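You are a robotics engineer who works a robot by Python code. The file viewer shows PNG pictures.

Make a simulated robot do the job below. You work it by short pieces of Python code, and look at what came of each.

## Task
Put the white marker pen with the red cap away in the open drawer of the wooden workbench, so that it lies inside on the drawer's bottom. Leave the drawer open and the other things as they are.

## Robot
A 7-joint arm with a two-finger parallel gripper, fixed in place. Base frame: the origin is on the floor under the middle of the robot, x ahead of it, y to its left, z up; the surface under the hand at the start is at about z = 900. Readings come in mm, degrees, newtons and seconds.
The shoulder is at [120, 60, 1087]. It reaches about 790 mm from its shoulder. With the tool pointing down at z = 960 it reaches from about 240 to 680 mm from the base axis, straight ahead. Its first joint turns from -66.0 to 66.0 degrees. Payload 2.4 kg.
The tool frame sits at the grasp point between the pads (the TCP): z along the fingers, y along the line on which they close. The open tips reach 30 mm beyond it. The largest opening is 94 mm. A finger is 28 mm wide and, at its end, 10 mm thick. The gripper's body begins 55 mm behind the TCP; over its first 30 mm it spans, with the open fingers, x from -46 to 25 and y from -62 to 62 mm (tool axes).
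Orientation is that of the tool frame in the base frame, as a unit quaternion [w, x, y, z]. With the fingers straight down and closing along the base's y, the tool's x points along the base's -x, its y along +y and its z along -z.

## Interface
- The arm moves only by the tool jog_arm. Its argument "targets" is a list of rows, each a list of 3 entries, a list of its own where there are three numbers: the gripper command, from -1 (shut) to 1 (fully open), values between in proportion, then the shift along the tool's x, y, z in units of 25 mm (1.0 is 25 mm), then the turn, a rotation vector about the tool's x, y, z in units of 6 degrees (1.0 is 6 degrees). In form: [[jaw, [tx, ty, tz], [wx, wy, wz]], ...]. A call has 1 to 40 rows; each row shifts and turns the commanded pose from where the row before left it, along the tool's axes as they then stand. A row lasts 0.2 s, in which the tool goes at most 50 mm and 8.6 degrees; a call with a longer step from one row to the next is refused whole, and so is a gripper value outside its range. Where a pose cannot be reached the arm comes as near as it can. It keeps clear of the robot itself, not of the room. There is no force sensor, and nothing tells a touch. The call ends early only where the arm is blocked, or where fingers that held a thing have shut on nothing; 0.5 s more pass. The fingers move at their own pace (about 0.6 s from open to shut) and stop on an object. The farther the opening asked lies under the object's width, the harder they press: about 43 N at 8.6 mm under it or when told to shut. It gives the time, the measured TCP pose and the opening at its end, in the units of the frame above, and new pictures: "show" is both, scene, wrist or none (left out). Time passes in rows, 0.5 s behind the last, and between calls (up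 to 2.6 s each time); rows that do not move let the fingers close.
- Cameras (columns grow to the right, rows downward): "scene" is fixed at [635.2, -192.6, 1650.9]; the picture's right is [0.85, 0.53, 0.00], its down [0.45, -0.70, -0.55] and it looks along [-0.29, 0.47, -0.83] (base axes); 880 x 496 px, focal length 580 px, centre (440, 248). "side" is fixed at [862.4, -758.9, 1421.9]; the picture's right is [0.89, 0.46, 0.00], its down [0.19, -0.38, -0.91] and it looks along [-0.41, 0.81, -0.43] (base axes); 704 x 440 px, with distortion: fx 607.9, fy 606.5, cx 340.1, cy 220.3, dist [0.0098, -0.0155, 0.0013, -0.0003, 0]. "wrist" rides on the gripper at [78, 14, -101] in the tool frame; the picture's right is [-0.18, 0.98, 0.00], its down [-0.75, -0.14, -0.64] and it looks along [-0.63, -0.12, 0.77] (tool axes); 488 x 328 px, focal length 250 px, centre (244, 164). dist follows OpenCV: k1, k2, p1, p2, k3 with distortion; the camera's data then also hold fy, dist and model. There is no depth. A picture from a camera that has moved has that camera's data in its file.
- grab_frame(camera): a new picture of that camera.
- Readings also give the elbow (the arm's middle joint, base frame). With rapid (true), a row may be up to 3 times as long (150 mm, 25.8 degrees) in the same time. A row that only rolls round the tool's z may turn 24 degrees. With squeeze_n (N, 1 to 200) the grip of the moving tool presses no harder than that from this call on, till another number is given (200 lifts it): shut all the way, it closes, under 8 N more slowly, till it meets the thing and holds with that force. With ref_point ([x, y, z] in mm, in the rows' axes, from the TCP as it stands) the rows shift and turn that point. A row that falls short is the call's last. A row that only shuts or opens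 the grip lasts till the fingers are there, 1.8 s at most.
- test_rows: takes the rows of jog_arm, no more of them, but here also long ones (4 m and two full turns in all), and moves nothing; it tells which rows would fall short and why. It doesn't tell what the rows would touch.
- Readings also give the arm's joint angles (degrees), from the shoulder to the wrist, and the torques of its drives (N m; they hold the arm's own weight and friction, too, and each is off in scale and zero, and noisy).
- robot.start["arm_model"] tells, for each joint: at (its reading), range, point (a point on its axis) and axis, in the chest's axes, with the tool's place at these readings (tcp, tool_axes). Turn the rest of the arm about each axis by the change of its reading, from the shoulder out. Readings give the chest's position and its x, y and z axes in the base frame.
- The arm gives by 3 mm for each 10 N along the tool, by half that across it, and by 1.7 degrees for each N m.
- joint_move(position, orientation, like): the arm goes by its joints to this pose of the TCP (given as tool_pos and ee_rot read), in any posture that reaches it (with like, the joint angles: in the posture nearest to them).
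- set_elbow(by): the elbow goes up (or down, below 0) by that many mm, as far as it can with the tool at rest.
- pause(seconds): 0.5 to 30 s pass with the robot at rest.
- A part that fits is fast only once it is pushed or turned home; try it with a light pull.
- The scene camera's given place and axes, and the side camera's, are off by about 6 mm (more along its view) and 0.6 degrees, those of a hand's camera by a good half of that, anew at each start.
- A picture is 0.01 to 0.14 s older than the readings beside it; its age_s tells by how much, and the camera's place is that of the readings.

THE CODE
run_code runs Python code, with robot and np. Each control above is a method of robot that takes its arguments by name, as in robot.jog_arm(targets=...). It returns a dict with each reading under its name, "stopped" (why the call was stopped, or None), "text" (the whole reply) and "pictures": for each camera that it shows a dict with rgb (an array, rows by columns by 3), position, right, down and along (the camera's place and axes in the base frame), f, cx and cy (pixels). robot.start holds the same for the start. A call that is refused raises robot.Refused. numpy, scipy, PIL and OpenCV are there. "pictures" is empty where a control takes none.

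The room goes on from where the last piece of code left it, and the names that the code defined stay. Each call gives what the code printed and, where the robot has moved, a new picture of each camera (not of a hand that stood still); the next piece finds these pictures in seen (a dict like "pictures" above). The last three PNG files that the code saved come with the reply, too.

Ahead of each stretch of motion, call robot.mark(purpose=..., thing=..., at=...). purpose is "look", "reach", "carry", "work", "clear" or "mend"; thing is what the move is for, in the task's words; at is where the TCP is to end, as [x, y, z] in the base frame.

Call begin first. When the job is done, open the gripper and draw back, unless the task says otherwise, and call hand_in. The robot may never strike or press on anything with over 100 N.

Request:
begin()

```text
The code runs in /workdir/runs/start0.
t: 0.0
tool_pos: [284.6, 358.9, 1150.0]
ee_rot: [0.0, 0.0, 1.0, 0.0]
width: 94.1
joint angles: [-26.7, -34.4, 9.9, 97.4, 0.0, 72.7, 61.1]
joint torques: [0.01, 0.28, -6.26, -4.41, 0.07, 0.05, -0.03]
elbow: [158.8, 126.9, 1401.8]
chest position: [-0.5, 0.3, 1119.7]
chest axes: [[1.0, 0.0, 0.0], [0.0, 1.0, 0.0], [0.0, 0.0, 1.0]]
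at 0 s; pictures: scene, wrist, side
```

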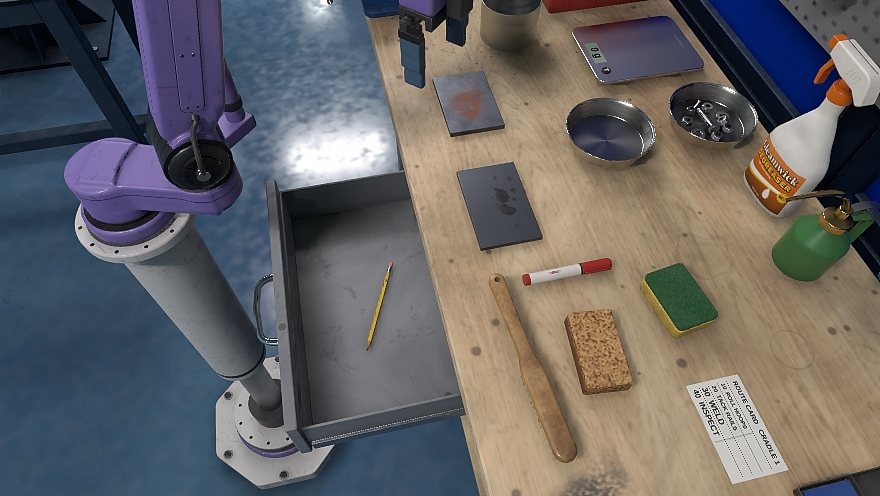

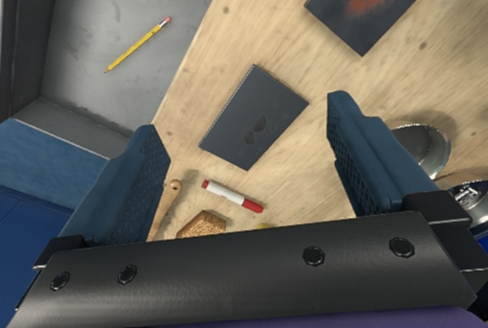

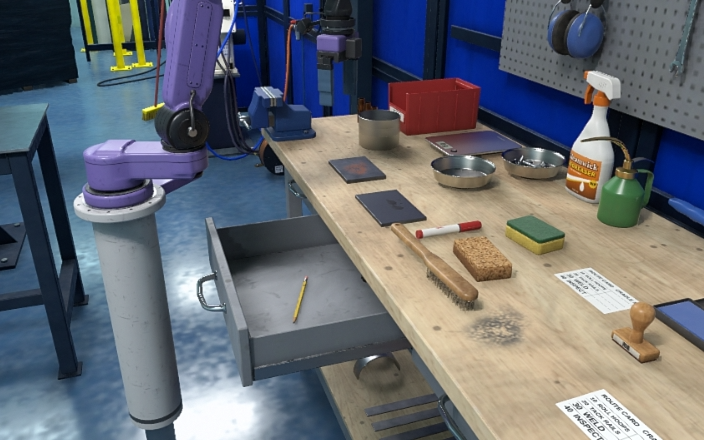

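```python
from PIL import Image
import cv2
S=robot.start
print({k:v for k,v in S.items() if k not in('pictures',)})
P=S['pictures']
for k,p in P.items():
    print(k,{a:b for a,b in p.items() if a!='rgb'},p['rgb'].shape)
def crop(p,box,s,name):
    im=Image.fromarray(p['rgb']).crop(box); im=im.resize((im.width*s,im.height*s),Image.BICUBIC); im.save(name)
crop(P['scene'],(480,220,660,340),6,'a.png')
crop(P['side'],(380,190,530,290),7,'b.png')
crop(P['wrist'],(160,150,310,250),7,'c.png')
```

```text
{'stopped': None, 'text': 't: 0.0\ntool_pos: [284.6, 358.9, 1150.0]\nee_rot: [0.0, 0.0, 1.0, 0.0]\nwidth: 94.1\njoint angles: [-26.7, -34.4, 9.9, 97.4, 0.0, 72.7, 61.1]\njoint torques: [0.01, 0.28, -6.26, -4.41, 0.07, 0.05, -0.03]\nelbow: [158.8, 126.9, 1401.8]\nchest position: [-0.5, 0.3, 1119.7]\nchest axes: [[1.0, 0.0, 0.0], [0.0, 1.0, 0.0], [0.0, 0.0, 1.0]]', 't': 0.0, 'tool_pos': [284.6, 358.9, 1150.0], 'ee_rot': [0.0, 0.0, 1.0, 0.0], 'width': 94.1, 'joint angles': [-26.7, -34.4, 9.9, 97.4, 0.0, 72.7, 61.1], 'joint torques': [0.01, 0.28, -6.26, -4.41, 0.07, 0.05, -0.03], 'elbow': [158.8, 126.9, 1401.8], 'chest position': [-0.5, 0.3, 1119.7], 'chest axes': [[1.0, 0.0, 0.0], [0.0, 1.0, 0.0], [0.0, 0.0, 1.0]], 'arm_model': {'at': [-26.71, -34.37, 9.95, 97.39, -0.01, 72.66, 61.08], 'range': [[-64.0, 64.0], [-129.0, 129.0], [-84.0, 118.0], [2.0, 147.0], [-164.0, 164.0], [-115.0, 115.0], [-172.0, 172.0]], 'point': [[0.0, 0.0, -113.0], [119.7, 60.2, -33.0], [119.7, 60.2, 0.0], [156.7, 127.1, 282.2], [200.2, 205.9, 281.9], [284.6, 358.6, 227.4], [284.6, 358.6, 164.4]], 'axis': [[0.0, 0.0, -1.0], [0.0, 0.0, -1.0], [-0.8752, 0.4837, 0.0], [-0.8752, 0.4837, 0.0], [0.4617, 0.8355, -0.298], [-0.8753, 0.4837, -0.0001], [0.0001, 0.0, -1.0]], 'slides': [False, False, False, False, False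, False, False], 'tcp': [284.6, 358.6, 29.4], 'tool_axes': [[-1.0, 0.0001, -0.0001], [0.0001, 1.0, 0.0], [0.0001, 0.0, -1.0]]}}
scene {'position': array([ 635.2, -192.6, 1650.9]), 'right': array([0.8455, 0.534 , 0.    ]), 'down': array([ 0.4451, -0.7048, -0.5524]), 'along': array([-0.295 ,  0.467 , -0.8336]), 'f': 579.7, 'cx': 440.0, 'cy': 248.0, 'age_s': 0.016} (496, 880, 3)
wrist {'position': array([ 207.3,  373.7, 1251.1]), 'right': array([ 1.837e-01,  9.830e-01, -5.000e-04]), 'down': array([ 0.7532, -0.1404,  0.6426]), 'along': array([ 0.6316, -0.1185, -0.7662]), 'f': 250.5, 'cx': 244.0, 'cy': 164.0, 'age_s': 0.045} (328, 488, 3)
side {'position': array([ 862.4, -758.9, 1421.9]), 'right': array([0.8905, 0.455 , 0.    ]), 'down': array([ 0.1936, -0.3788, -0.905 ]), 'along': array([-0.4118,  0.8059, -0.4254]), 'f': 607.9, 'cx': 340.1, 'cy': 220.3, 'fy': 606.5, 'dist': array([ 0.0098, -0.0155,  0.0013, -0.0003,  0.    ]), 'model': 'radial', 'age_s': 0.046} (440, 704, 3)
at 0 s; pictures: a.png, b.png, c.png
```

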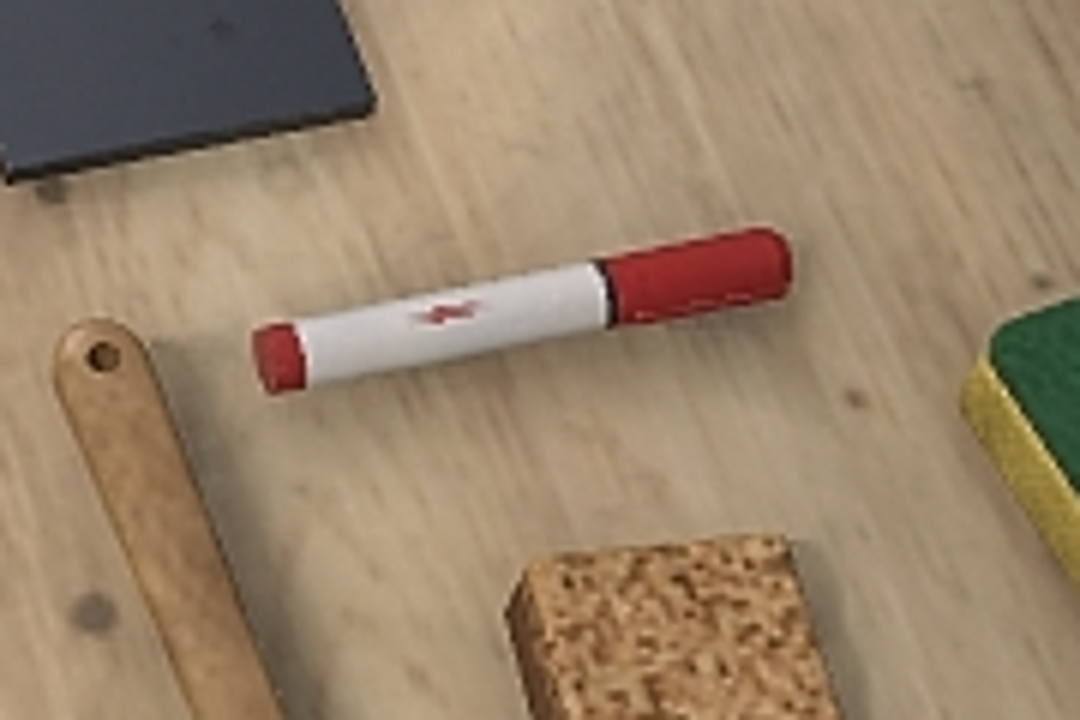

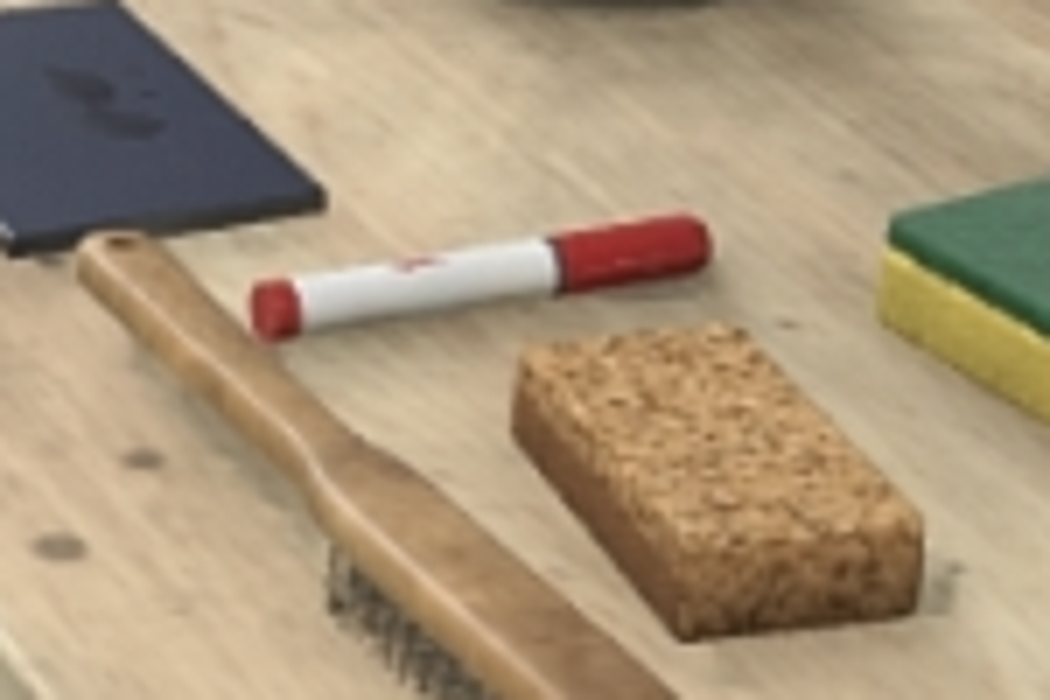

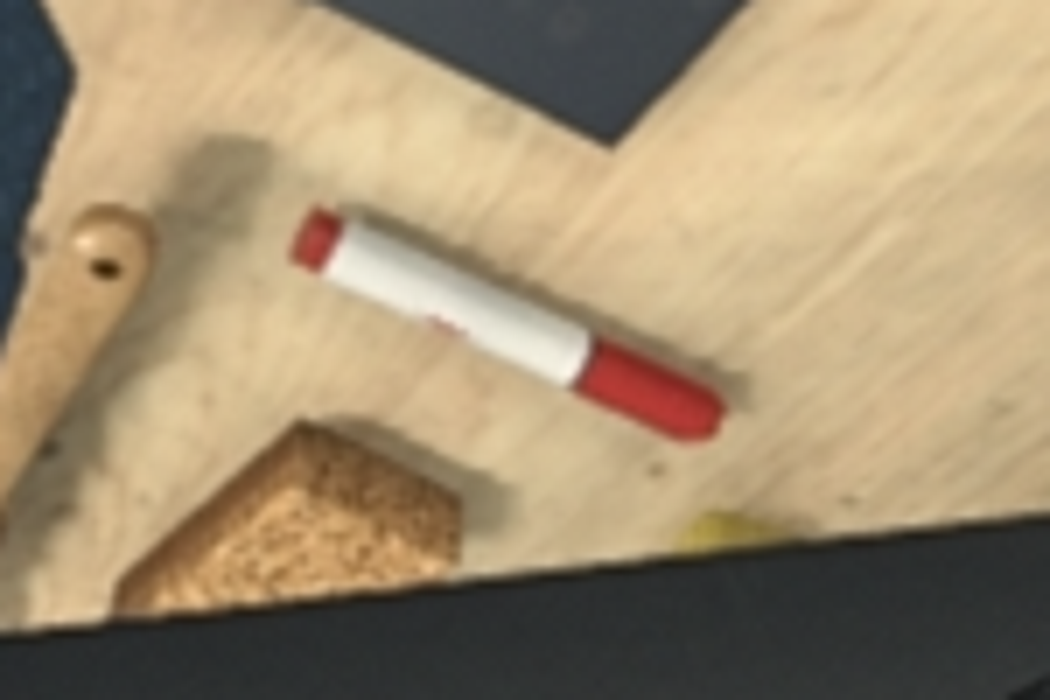

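```python
crop(P['scene'],(240,150,500,470),4,'a.png')
crop(P['side'],(180,190,440,400),5,'b.png')
crop(P['wrist'],(0,0,260,200),5,'c.png')
```

```text
at 0 s; pictures: a.png, b.png, c.png
```

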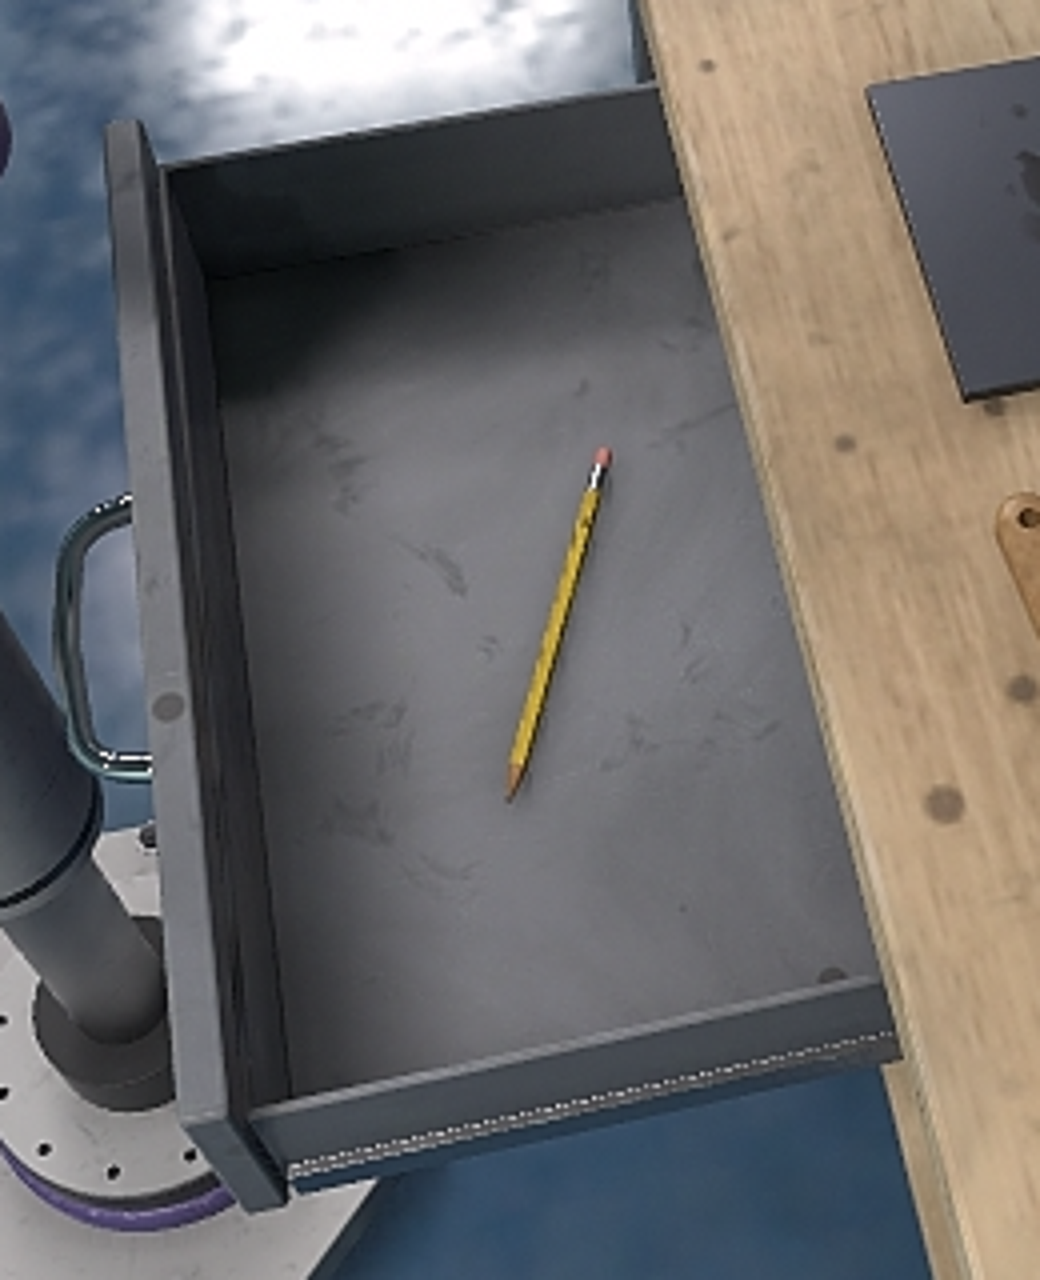

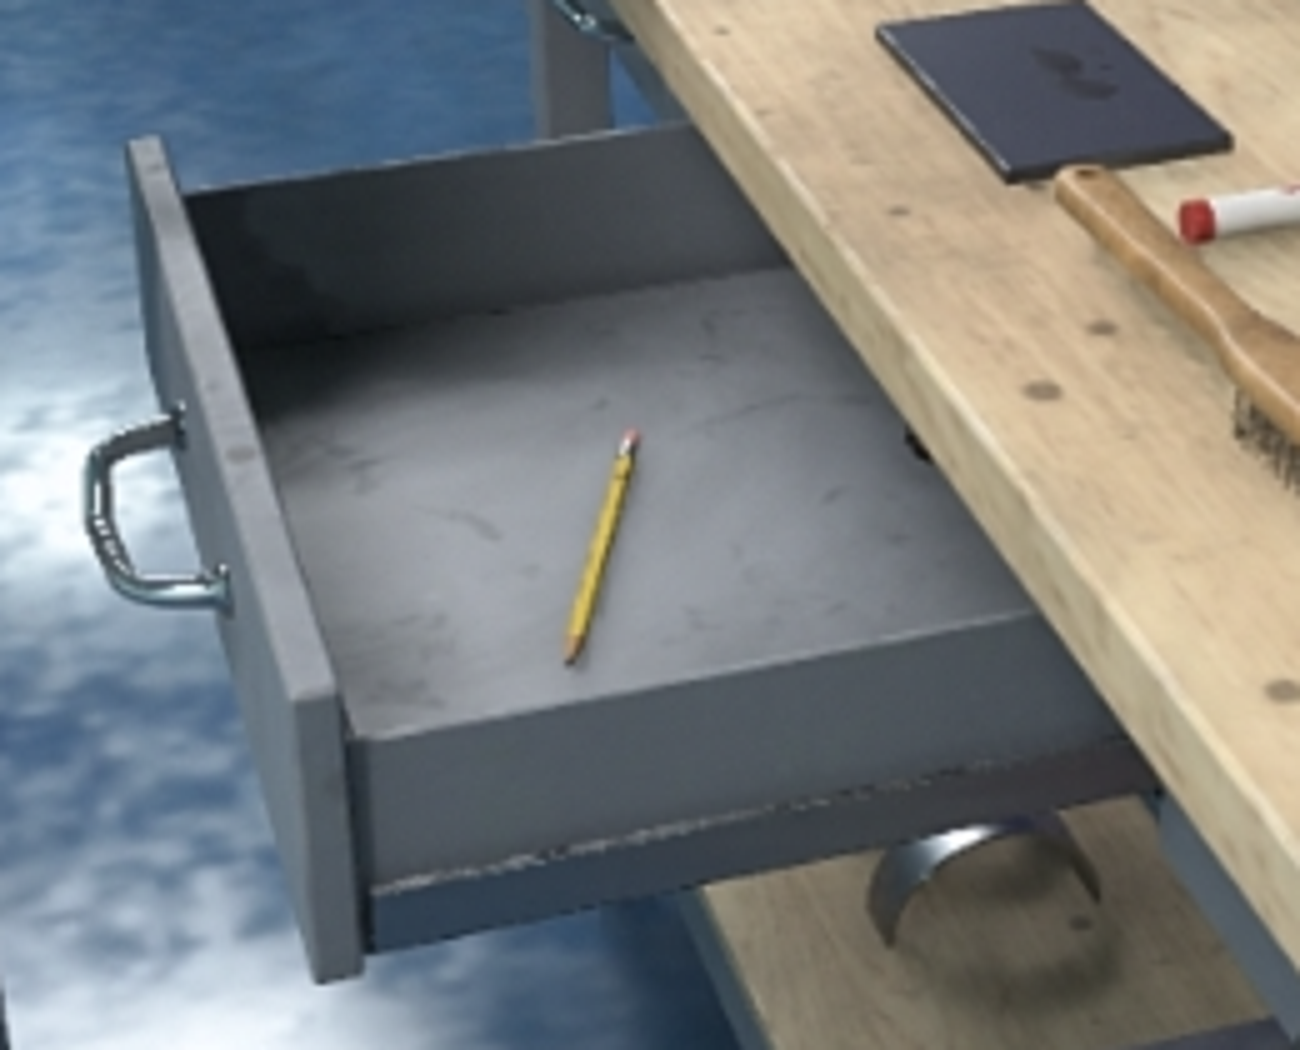

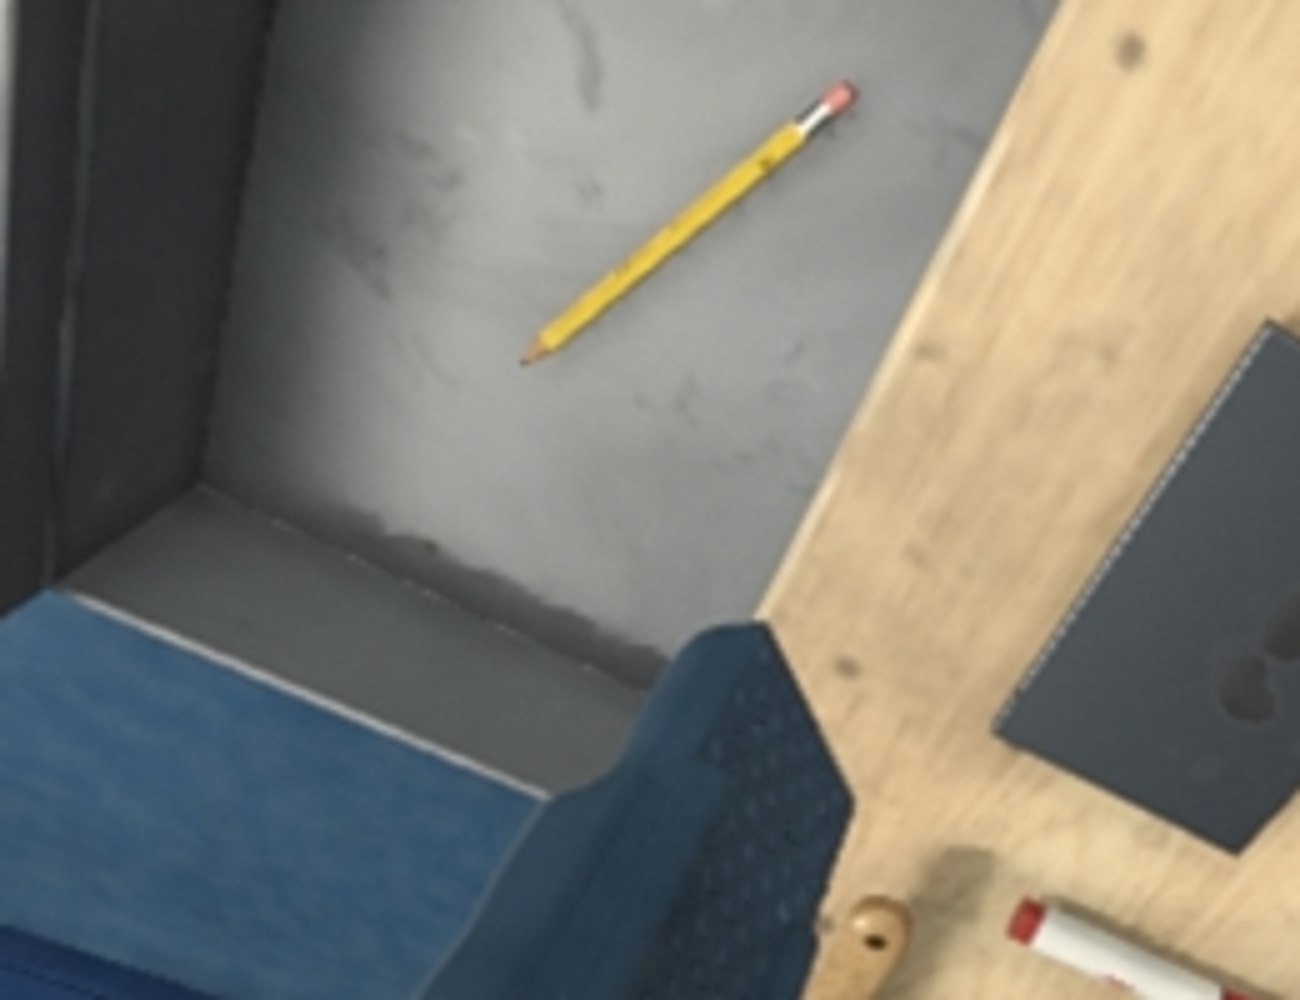

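```python
np.set_printoptions(precision=1,suppress=True)
def ray(p,u,v):
    x=(u-p['cx'])/p['f']; y=(v-p['cy'])/p.get('fy',p['f'])
    if 'dist' in p:
        K=np.array([[p['f'],0,p['cx']],[0,p['fy'],p['cy']],[0,0,1]])
        x,y=cv2.undistortPoints(np.array([[[u,v]]],float),K,np.array(p['dist']))[0,0]
    d=np.array(p['along'])+x*np.array(p['right'])+y*np.array(p['down'])
    return np.array(p['position'],float),d/np.linalg.norm(d)
def onz(p,u,v,z):
    o,d=ray(p,u,v); return o+d*(z-o[2])/d[2]
def tri(obs):
    A=np.zeros((3,3));b=np.zeros(3);R=[]
    for p,u,v in obs:
        o,d=ray(p,u,v);M=np.eye(3)-np.outer(d,d);A+=M;b+=M@o;R.append((o,M))
    X=np.linalg.solve(A,b)
    return X,np.array([np.linalg.norm(M@(X-o)) for o,M in R])
def proj(p,X):
    d=np.array(X,float)-p['position'];z=d@p['along'];x=d@p['right']/z;y=d@p['down']/z
    if 'dist' in p:
        k1,k2,p1,p2,k3=p['dist'];r=x*x+y*y;f=1+k1*r+k2*r*r
        x,y=x*f+2*p1*x*y+p2*(r+2*x*x),y*f+p1*(r+2*y*y)+2*p2*x*y
    return np.array([p['cx']+p['f']*x,p['cy']+p.get('fy',p['f'])*y])
sc,sd,wr=P['scene'],P['side'],P['wrist']
A1=lambda x,y:('scene',480+x/6,220+y/6); B1=lambda x,y:('side',380+x/7,190+y/7); C1=lambda x,y:('wrist',160+x/7,150+y/7)
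A2=lambda x,y:('scene',240+x/4,150+y/4); B2=lambda x,y:('side',180+x/5,190+y/5); C2=lambda x,y:('wrist',x/5,y/5)
pts={
'mk_tail':[A1(262,361),B1(262,312),C1(303,234)],
'mk_cap':[A1(792,262),B1(712,240),C1(722,421)],
'mk_ring':[A1(606,293),B1(553,265),C1(587,364)],
'plate_c1':[A1(8,183),B1(12,254),C2(995,733)],
'plate_c2':[A1(375,112),B1(326,208),C1(612,150)],
'plate_c3':[A2(868,88),B2(878,28),C2(1270,322)],
'brush_hole':[A1(103,356),B1(122,240),C1(105,267)],
'knot1':[A1(855,398),B1(787,323),C1(656,468)],
'knot2':[A2(845,442),B2(1101,327),C2(848,666)],
'knot3':[A2(708,66),B2(722,31),C2(1130,48)],
'pen_tip':[A2(509,801),B2(569,666),C2(521,364)],
'pen_er':[A2(605,449),B2(633,431),C2(853,86)],
'dr_far_top':[A2(165,168),B2(187,195)],
'dr_near_top':[A2(250,1112),B2(352,740),C2(55,590)],
'front_far':[A2(122,122),B2(144,139)],
'front_near':[A2(200,1117),B2(312,695)],
'front_spot':[A2(169,707),B2(241,455)],
'cork1':[A1(528,560),B1(522,352)],
'cork2':[A1(785,537),B1(738,323)],
}
for k,o in pts.items():
    X,r=tri([(P[c],u,v) for c,u,v in o]); print(k,X,r, '|', *[onz(P[c],u,v,908 if 'mk' in k else 900) for c,u,v in o] if k[:2] in('mk','kn') else '')
```

```text
mk_tail [516.2 237.3 908.5] [8.6 7.7 5.1] | [507.7 241.5 908. ] [524.2 224.6 908. ] [523.5 235.2 908. ]
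mk_cap [614.3 336.8 908. ] [7.3 6.4 5.4] | [607.1 338.3 908. ] [620.3 324.7 908. ] [622.7 337.  908. ]
mk_ring [579.3 302.  908.9] [8.  7.4 6.5] | [571.3 304.9 908. ] [585.5 288.8 908. ] [589.9 301.7 908. ]
plate_c1 [435.9 252.4 902.4] [9.2 7.9 5.3] |
plate_c2 [505.3 323.1 902.6] [8.8 8.1 6.2] |
plate_c3 [320.9 367.6 901.9] [8.6 7.2 3. ] |
brush_hole [489.  199.1 940.9] [8.4 7.9 4.7] |
knot1 [642.8 312.9 899.7] [7.4 6.9 5.6] | [635.7 315.3 900. ] [648.8 299.  900. ] [651.4 312.5 900. ]
knot2 [436.  215.7 873. ] [46.7 59.  21.5] | [396.3 217.9 900. ] [520.9 146.7 900. ] [408.6 210.3 900. ]
knot3 [253.4 345.2 895.9] [8.4 7.5 3. ] | [246.7 348.7 900. ] [269.4 325.6 900. ] [253.9 342.7 900. ]
pen_tip [332.8  69.4 750.5] [9.8 9.  3.8] |
pen_er [266.1 234.1 749.3] [8.6 8.  2.8] |
dr_far_top [ 32.8 227.4 812.7] [8.7 8.7] |
dr_near_top [355.2 -97.5 833.1] [10.7  9.2  4.9] |
front_far [ 15.5 224.3 838.3] [7.1 7.1] |
front_near [ 340.7 -102.5  841.5] [7. 7.] |
front_spot [228.2  11.2 841.3] [6.9 6.9] |
cork1 [591.2 227.  910.2] [4.4 4.4] |
cork2 [639.7 263.  913.6] [3.6 3.6] |
at 0 s; pictures: none, as the robot has not moved
```

```python
def over(p,box,s,name,X3):
    im=np.array(Image.fromarray(p['rgb']).crop(box).resize(((box[2]-box[0])*s,(box[3]-box[1])*s),Image.BICUBIC))
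    for X in X3:
        q=(proj(p,X)-box[:2])*s
        cv2.circle(im,(int(q[0]),int(q[1])),3,(0,255,0),-1)
    Image.fromarray(im).save(name)
T=np.array(S['tool_pos'])
F=[T+[dx,dy,-30] for dx in(-14,0,14) for dy in(-57,-47,47,57)]
over(sc,(380,0,500,100),9,'a.png',F)
over(sd,(290,20,390,120),9,'b.png',F)
over(wr,(100,60,400,260),4,'c.png',F)
```

```text
at 0 s; pictures: a.png, b.png, c.png
```

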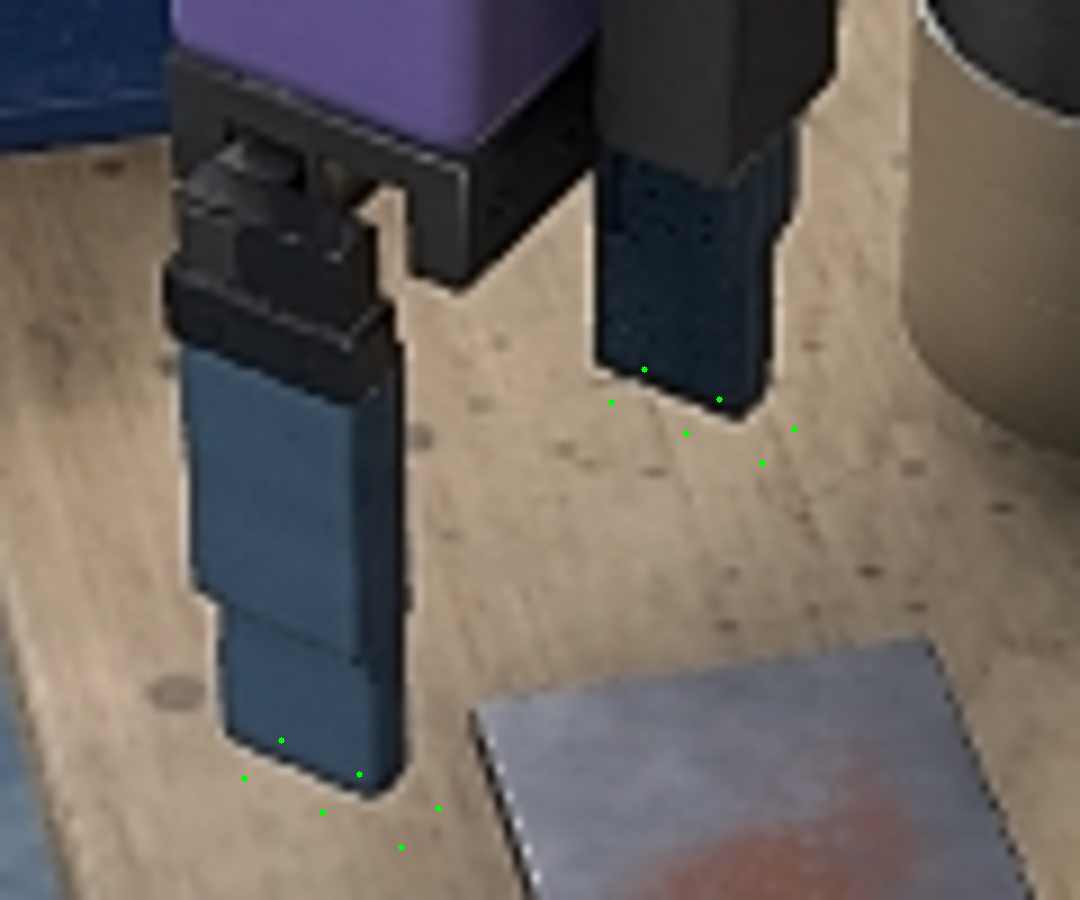

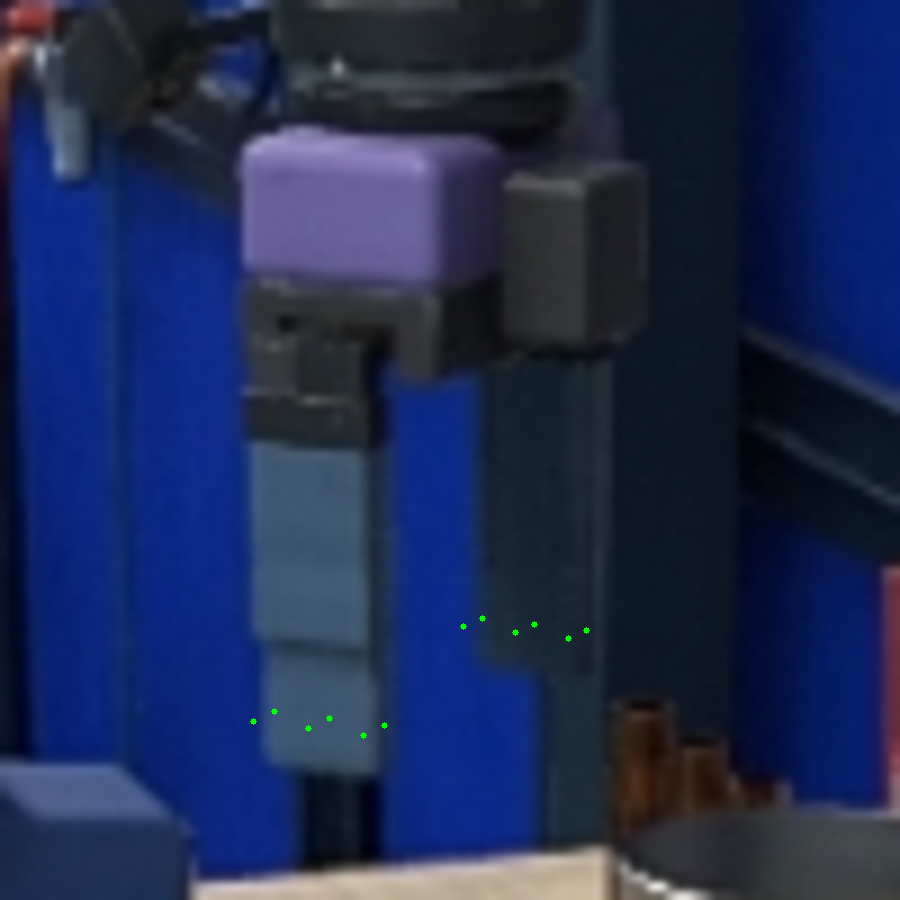

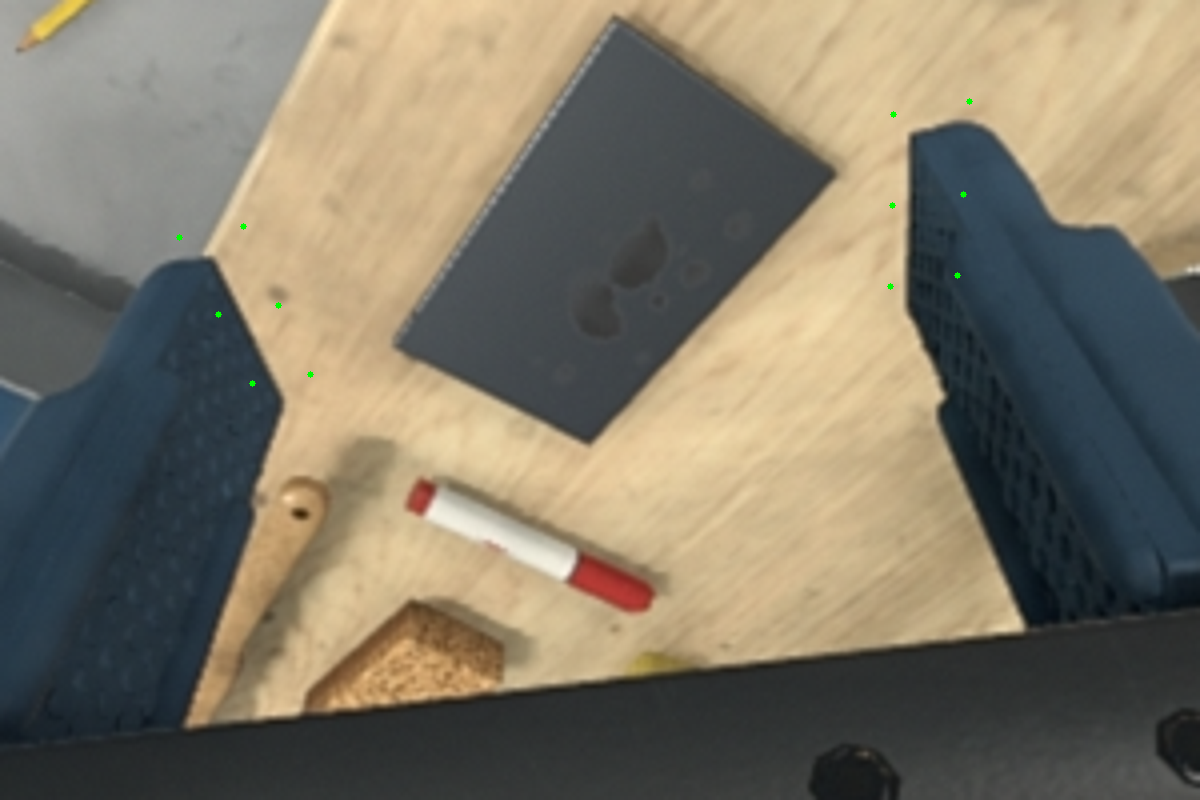

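```python
from scipy.optimize import least_squares
from scipy.spatial.transform import Rotation as Rot
def Rq(q): return Rot.from_quat([q[1],q[2],q[3],q[0]]).as_matrix()
for k in('knot2','cork1','cork2'): pts.pop(k,None)
A3=lambda x,y:('scene',380+x/9,y/9);B3=lambda x,y:('side',290+x/9,20+y/9);C3=lambda x,y:('wrist',100+x/4,60+y/4)
pts['knot2']=[A2(845,442),C2(826,924)]
pts['knot4']=[A2(1021,688),B2(1101,327)]
pts['knot5']=[A2(943,804),B2(1042,390)]
pts['knot2']=[A2(845,442),B2(898,210),C2(848,666)]
CAM={'scene':(sc,'scene',None),'side':(sd,'side',None),'wrist':(wr,'wrist',Rq(S['ee_rot']))}
# finger obs: (cam,u,v, tcp,R,width, sx, sy, outer)
R0=Rq(S['ee_rot'])
FO=[(*A3(228,738),T,R0,94.1,1,-1,1),(*A3(372,799),T,R0,94.1,-1,-1,1),(*A3(597,364),T,R0,94.1,1,1,0),(*A3(740,421),T,R0,94.1,-1,1,0),
    (*B3(266,765),T,R0,94.1,1,-1,1),(*B3(377,777),T,R0,94.1,-1,-1,1),(*B3(482,661),T,R0,94.1,1,1,0),
    (*C3(212,257),T,R0,94.1,1,-1,0),(*C3(284,402),T,R0,94.1,-1,-1,0),(*C3(911,133),T,R0,94.1,1,1,0),(*C3(908,312),T,R0,94.1,-1,1,0)]
def corr(p,d,Rt=None):
    dp,dr=d[:3],np.radians(d[3:])
    if Rt is not None: dp,dr=Rt@dp,Rt@dr
    M=Rot.from_rotvec(dr).as_matrix();q=dict(p);q['position']=p['position']+dp
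    for k in('right','down','along'): q[k]=M@p[k]
    return q
idx={'scene':0,'side':6,'wrist':12}
def BA(verbose=True):
    keys=list(pts)
    x0=np.r_[np.zeros(18),[13,0,8,30,900],np.concatenate([tri([(CAM[c][0],u,v) for c,u,v in pts[k]])[0] for k in keys])]
    def cams(x): return {c:corr(p,x[idx[t]:idx[t]+6],Rt) for c,(p,t,Rt) in CAM.items()}
    def res(x):
        C=cams(x);r=[x[0:3]/5,x[3:6]/.45,x[6:9]/5,x[9:12]/.45,x[12:15]/3,x[15:18]/.3,(x[18:23]-[13,0,8,30,900])/[1.5,1,2,1.5,3]]
        w,g,th,tz,zt=x[18:23]
        for c,u,v,t,R,W,sx,sy,o in FO:
            r.append((proj(C[c],t+R@[sx*w,sy*(W/2+g+o*th),tz])-[u,v])/0.8)
        for i,k in enumerate(keys):
            X=x[23+3*i:26+3*i]
            for c,u,v in pts[k]: r.append((proj(C[c],X)-[u,v])/0.5)
            if k.startswith('knot'): r.append([(X[2]-zt)/0.2])
        return np.concatenate(r)
    s=least_squares(res,x0,loss='soft_l1',f_scale=2)
    x=s.x;out={k:x[23+3*i:26+3*i] for i,k in enumerate(keys)};C=cams(x)
    if verbose:
        print(np.round(x[:23],2).tolist(),s.cost)
        for k in keys: print(k,out[k],'uv',uv(out[k]),[round(float(np.linalg.norm(proj(C[c],out[k])-[u,v])),1) for c,u,v in pts[k]])
    return x,out,C
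uv=lambda X:np.array([X[0]+X[1],X[1]-X[0]])/2**.5
xy=lambda u,v:np.array([u-v,u+v])/2**.5
x,out,C=BA()
for a in(A2(662,90),A2(890,1000)): print('edge',uv(onz(C['scene'],a[1],a[2],900)))
for a in(C2(1060,0),C2(757,615)): print('edge',uv(onz(C['wrist'],a[1],a[2],900)))
for a in(A2(207,277),A2(680,197),A2(290,1095)): print('bottom',uv(onz(C['scene'],a[1],a[2],746)))
for a in(A1(528,560),A1(785,537)): print('cork',uv(onz(C['scene'],a[1],a[2],930)))
```

```text
[6.03, -2.2, -4.56, 0.23, -0.16, 0.26, 2.15, 1.88, 5.65, 0.02, 0.39, 0.18, -1.66, 1.48, 8.31, 0.05, 0.02, 0.4, 13.59, 0.82, 8.72, 29.07, 901.05] 20.725513982849858
mk_tail [514.9 238.6 909.8] uv [ 532.8 -195.4] [0.1, 0.1, 0.1]
mk_cap [612.9 336.4 909.7] uv [ 671.3 -195.5] [0.3, 0.6, 0.4]
mk_ring [577.8 302.2 910.4] uv [ 622.3 -194.9] [0.2, 0.2, 0.5]
plate_c1 [434.8 253.8 904.3] uv [ 486.9 -128. ] [0.3, 0.5, 0.7]
plate_c2 [503.8 323.4 905. ] uv [ 584.9 -127.6] [0.3, 0.7, 0.6]
plate_c3 [320.7 366.6 906.5] uv [486.   32.5] [0.1, 0.2, 0.2]
brush_hole [487.9 200.9 941.5] uv [ 487.1 -203. ] [0.2, 0.1, 0.4]
knot1 [641.4 313.2 901.1] uv [ 675.  -232.1] [0.3, 0.1, 0.5]
knot3 [254.1 344.5 901. ] uv [423.3  63.9] [0.4, 0.1, 0.2]
pen_tip [332.3  72.  751.9] uv [ 285.9 -184.1] [0.3, 0.2, 0.4]
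pen_er [266.5 235.1 753. ] uv [354.7 -22.1] [0.5, 0.5, 0.2]
dr_far_top [ 49.1 211.4 833.2] uv [184.2 114.7] [0.5, 0.7]
dr_near_top [354.5 -94.4 832.2] uv [ 183.9 -317.4] [0.4, 0.3, 0.6]
front_far [ 33.1 207.9 858.5] uv [170.5 123.6] [0.1, 0.2]
front_near [ 349.5 -107.8  856.7] uv [ 170.9 -323.4] [0.1, 0.1]
front_spot [239.8   2.4 858.3] uv [ 171.2 -167.8] [0.1, 0.1]
knot2 [403.9 214.8 901.1] uv [ 437.5 -133.7] [0.2, 0.1, 0.2]
knot4 [511.7 160.8 901. ] uv [ 475.5 -248.1] [0.1, 0.1]
knot5 [510.9 107.7 901. ] uv [ 437.4 -285.1] [0.0, 0.0]
edge [402.2  55.2]
edge [ 403.2 -348.1]
edge [404.8  62.9]
edge [ 405.9 -132.8]
bottom [184.3 118.6]
bottom [416.  118.4]
bottom [ 185.1 -284.7]
cork [ 571.2 -270.1]
cork [ 631.3 -277.2]
at 0 s; pictures: none, as the robot has not moved
```

```python
cur={'p':np.array(S['tool_pos']),'R':Rq(S['ee_rot'])}
def jaw(w): return float(np.clip(2*w/94-1,-1,1))
def mkrows(poses,p=None,R=None):
    p=cur['p'] if p is None else p;R=cur['R'] if R is None else R;rows=[]
    for q,Q,j in poses:
        rows.append([float(j),(R.T@(np.array(q)-p)/25).tolist(),(np.degrees(Rot.from_matrix(R.T@Q).as_rotvec())/6).tolist()]);p,R=np.array(q,float),Q
    return rows
Rz=lambda a:Rot.from_euler('z',a,degrees=True).as_matrix()@R0
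Rg=Rz(45)
G=np.r_[xy(602,-195.4),934];D=np.r_[xy(300,42),782]
print(G,D)
up=lambda X,z:np.r_[X[:2],z]
r=robot.test_rows(targets=mkrows([(up(G,1000),Rg,0),(G,Rg,0),(up(G,1020),Rg,0),(up(D,1000),Rg,0),(up(D,860),Rg,0),(D,Rg,0),(up(D,1050),Rg,0)]))
print(r['text'])
D2=np.r_[xy(305,-245),782]
r=robot.test_rows(targets=mkrows([(up(G,1000),Rg,0),(G,Rg,0),(up(G,1020),Rg,0),(up(D2,1000),Rg,0),(up(D2,860),Rg,0),(D2,Rg,0),(up(D2,1050),Rg,0)]))
print(r['text'])
```

```text
[563.8 287.5 934. ] [182.4 241.8 782. ]
every row is in reach
every row is in reach
at 0 s; pictures: scene, wrist, side
```

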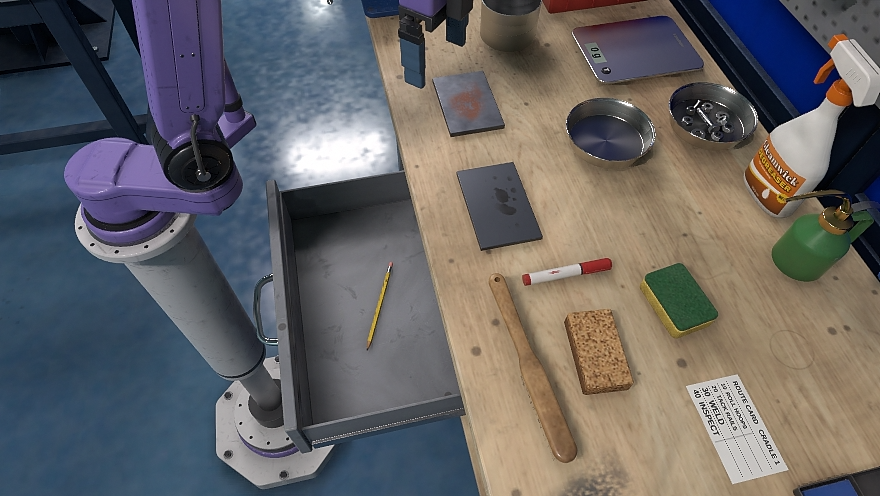

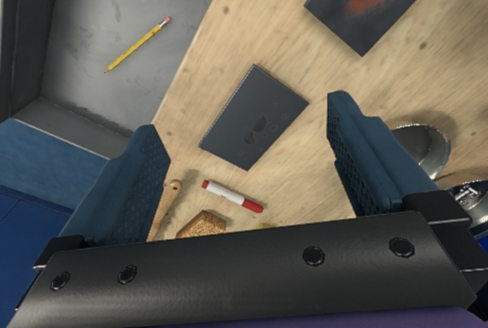

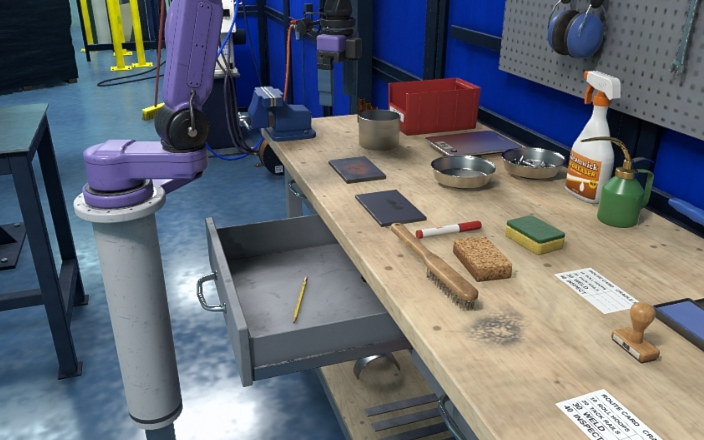

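```python
from scipy.spatial.transform import Slerp
from scipy.special import comb
def bez(ctrl,n,R1=None,j0=0,j1=0,rot_end=0.85):
    ctrl=np.array(ctrl,float);m=len(ctrl)-1;t=np.linspace(0,1,800)
    B=sum(comb(m,i)*((1-t)**(m-i)*t**i)[:,None]*ctrl[i] for i in range(m+1))
    L=np.r_[0,np.cumsum(np.linalg.norm(np.diff(B,axis=0),axis=1))]
    R1=cur['R'] if R1 is None else R1
    sl=Slerp([0,1],Rot.from_matrix([cur['R'],R1]));ss=lambda a:(lambda a:3*a*a-2*a**3)(min(1,a));o=[]
    for k in range(1,n+1):
        s=ss(k/n)*L[-1];a=ss(k/n/rot_end)
        o.append((np.array([np.interp(s,L,B[:,i]) for i in range(3)]),sl(a).as_matrix(),j0+(j1-j0)*a))
    return o
def go(poses,**kw):
    rows=mkrows(poses)
    r=robot.jog_arm(targets=rows,**kw);cur['p'],cur['R']=np.array(poses[-1][0],float),poses[-1][1]
    print(r['text']);return r
PG=up(G,980)
ps=bez([cur['p'],up(G,1130),PG],13,Rg,1,jaw(52))
print([round(np.linalg.norm(r[1])*25) for r in mkrows(ps)],[round(np.linalg.norm(r[2])*6,1) for r in mkrows(ps)])
robot.mark(purpose='reach',thing='white marker pen with the red cap',at=G.tolist())
r1=go(ps)
```

```text
[6, 17, 26, 33, 38, 41, 42, 41, 38, 33, 26, 17, 6] [np.float64(1.0), np.float64(2.8), np.float64(4.3), np.float64(5.3), np.float64(5.9), np.float64(6.1), np.float64(5.9), np.float64(5.3), np.float64(4.3), np.float64(2.9), np.float64(1.1), np.float64(0.0), np.float64(0.0)]
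t: 3.1
tool_pos: [564.7, 285.6, 979.3]
ee_rot: [0.0, -0.38, 0.925, 0.0]
width: 52.9
joint angles: [-10.8, -20.3, 54.3, 61.1, 0.1, 64.6, -13.8]
joint torques: [-0.16, 0.25, -10.76, -4.37, 0.06, 0.03, 0.02]
elbow: [346.7, 153.6, 1267.2]
joints allow a turn about the tool's z of: [190.0, -160.0]
chest position: [-0.5, 0.3, 1119.7]
chest axes: [[1.0, 0.0, 0.0], [0.0, 1.0, 0.0], [0.0, 0.0, 1.0]]
at 3 s; pictures: scene, wrist, side
```

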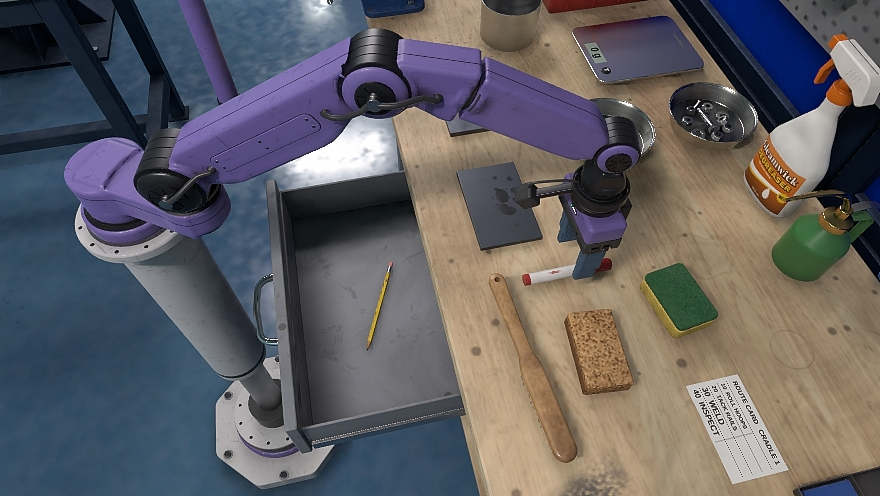

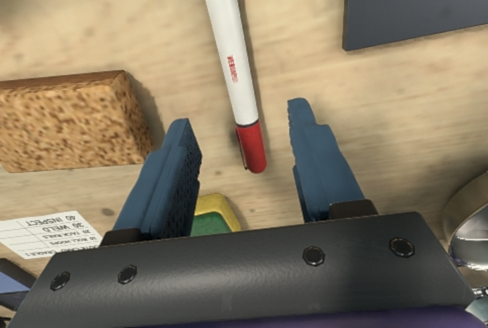

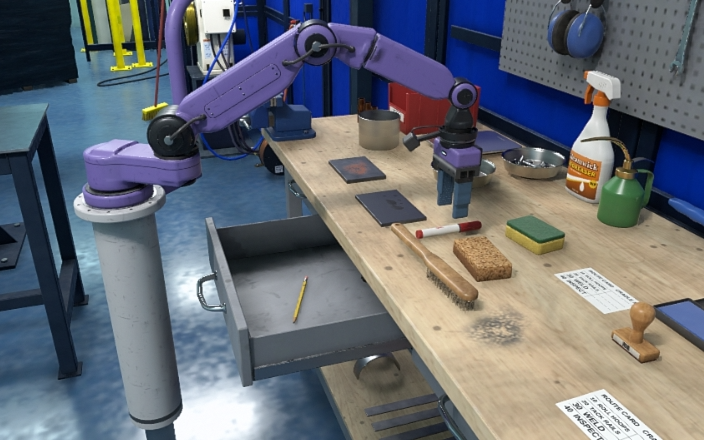

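```python
P1=dict(seen);T1=np.array(r1['tool_pos']);R1=Rq(r1['ee_rot'])
print({a:b for a,b in P1['wrist'].items() if a!='rgb'}, R1.T@(P1['wrist']['position']-T1), R0.T@(wr['position']-T))
w1=corr(P1['wrist'],x[12:18],R1)
F1=[T1+R1@[sx*13.6,sy*(52.9/2+.8+o*8.7),29] for sx in(-1,1) for sy in(-1,1) for o in(0,1)]
M=[out[k] for k in('mk_tail','mk_cap','mk_ring','plate_c2','knot1')]
over(w1,(150,0,400,220),5,'c.png',F1+M)
over(corr(P1['scene'],x[0:6]),(500,170,660,310),7,'a.png',F1+M)
over(corr(P1['side'],x[6:12]),(390,120,520,250),8,'b.png',F1+M)
```

```text
{'position': array([ 499. ,  242.2, 1081.1]), 'right': array([-0.6,  0.8,  0. ]), 'down': array([0.6, 0.4, 0.6]), 'along': array([ 0.5,  0.4, -0.8]), 'f': 250.5, 'cx': 244.0, 'cy': 164.0, 'age_s': 0.035} [  77.2   15.3 -101.8] [  77.3   14.8 -101.1]
at 3 s; pictures: c.png, a.png, b.png
```

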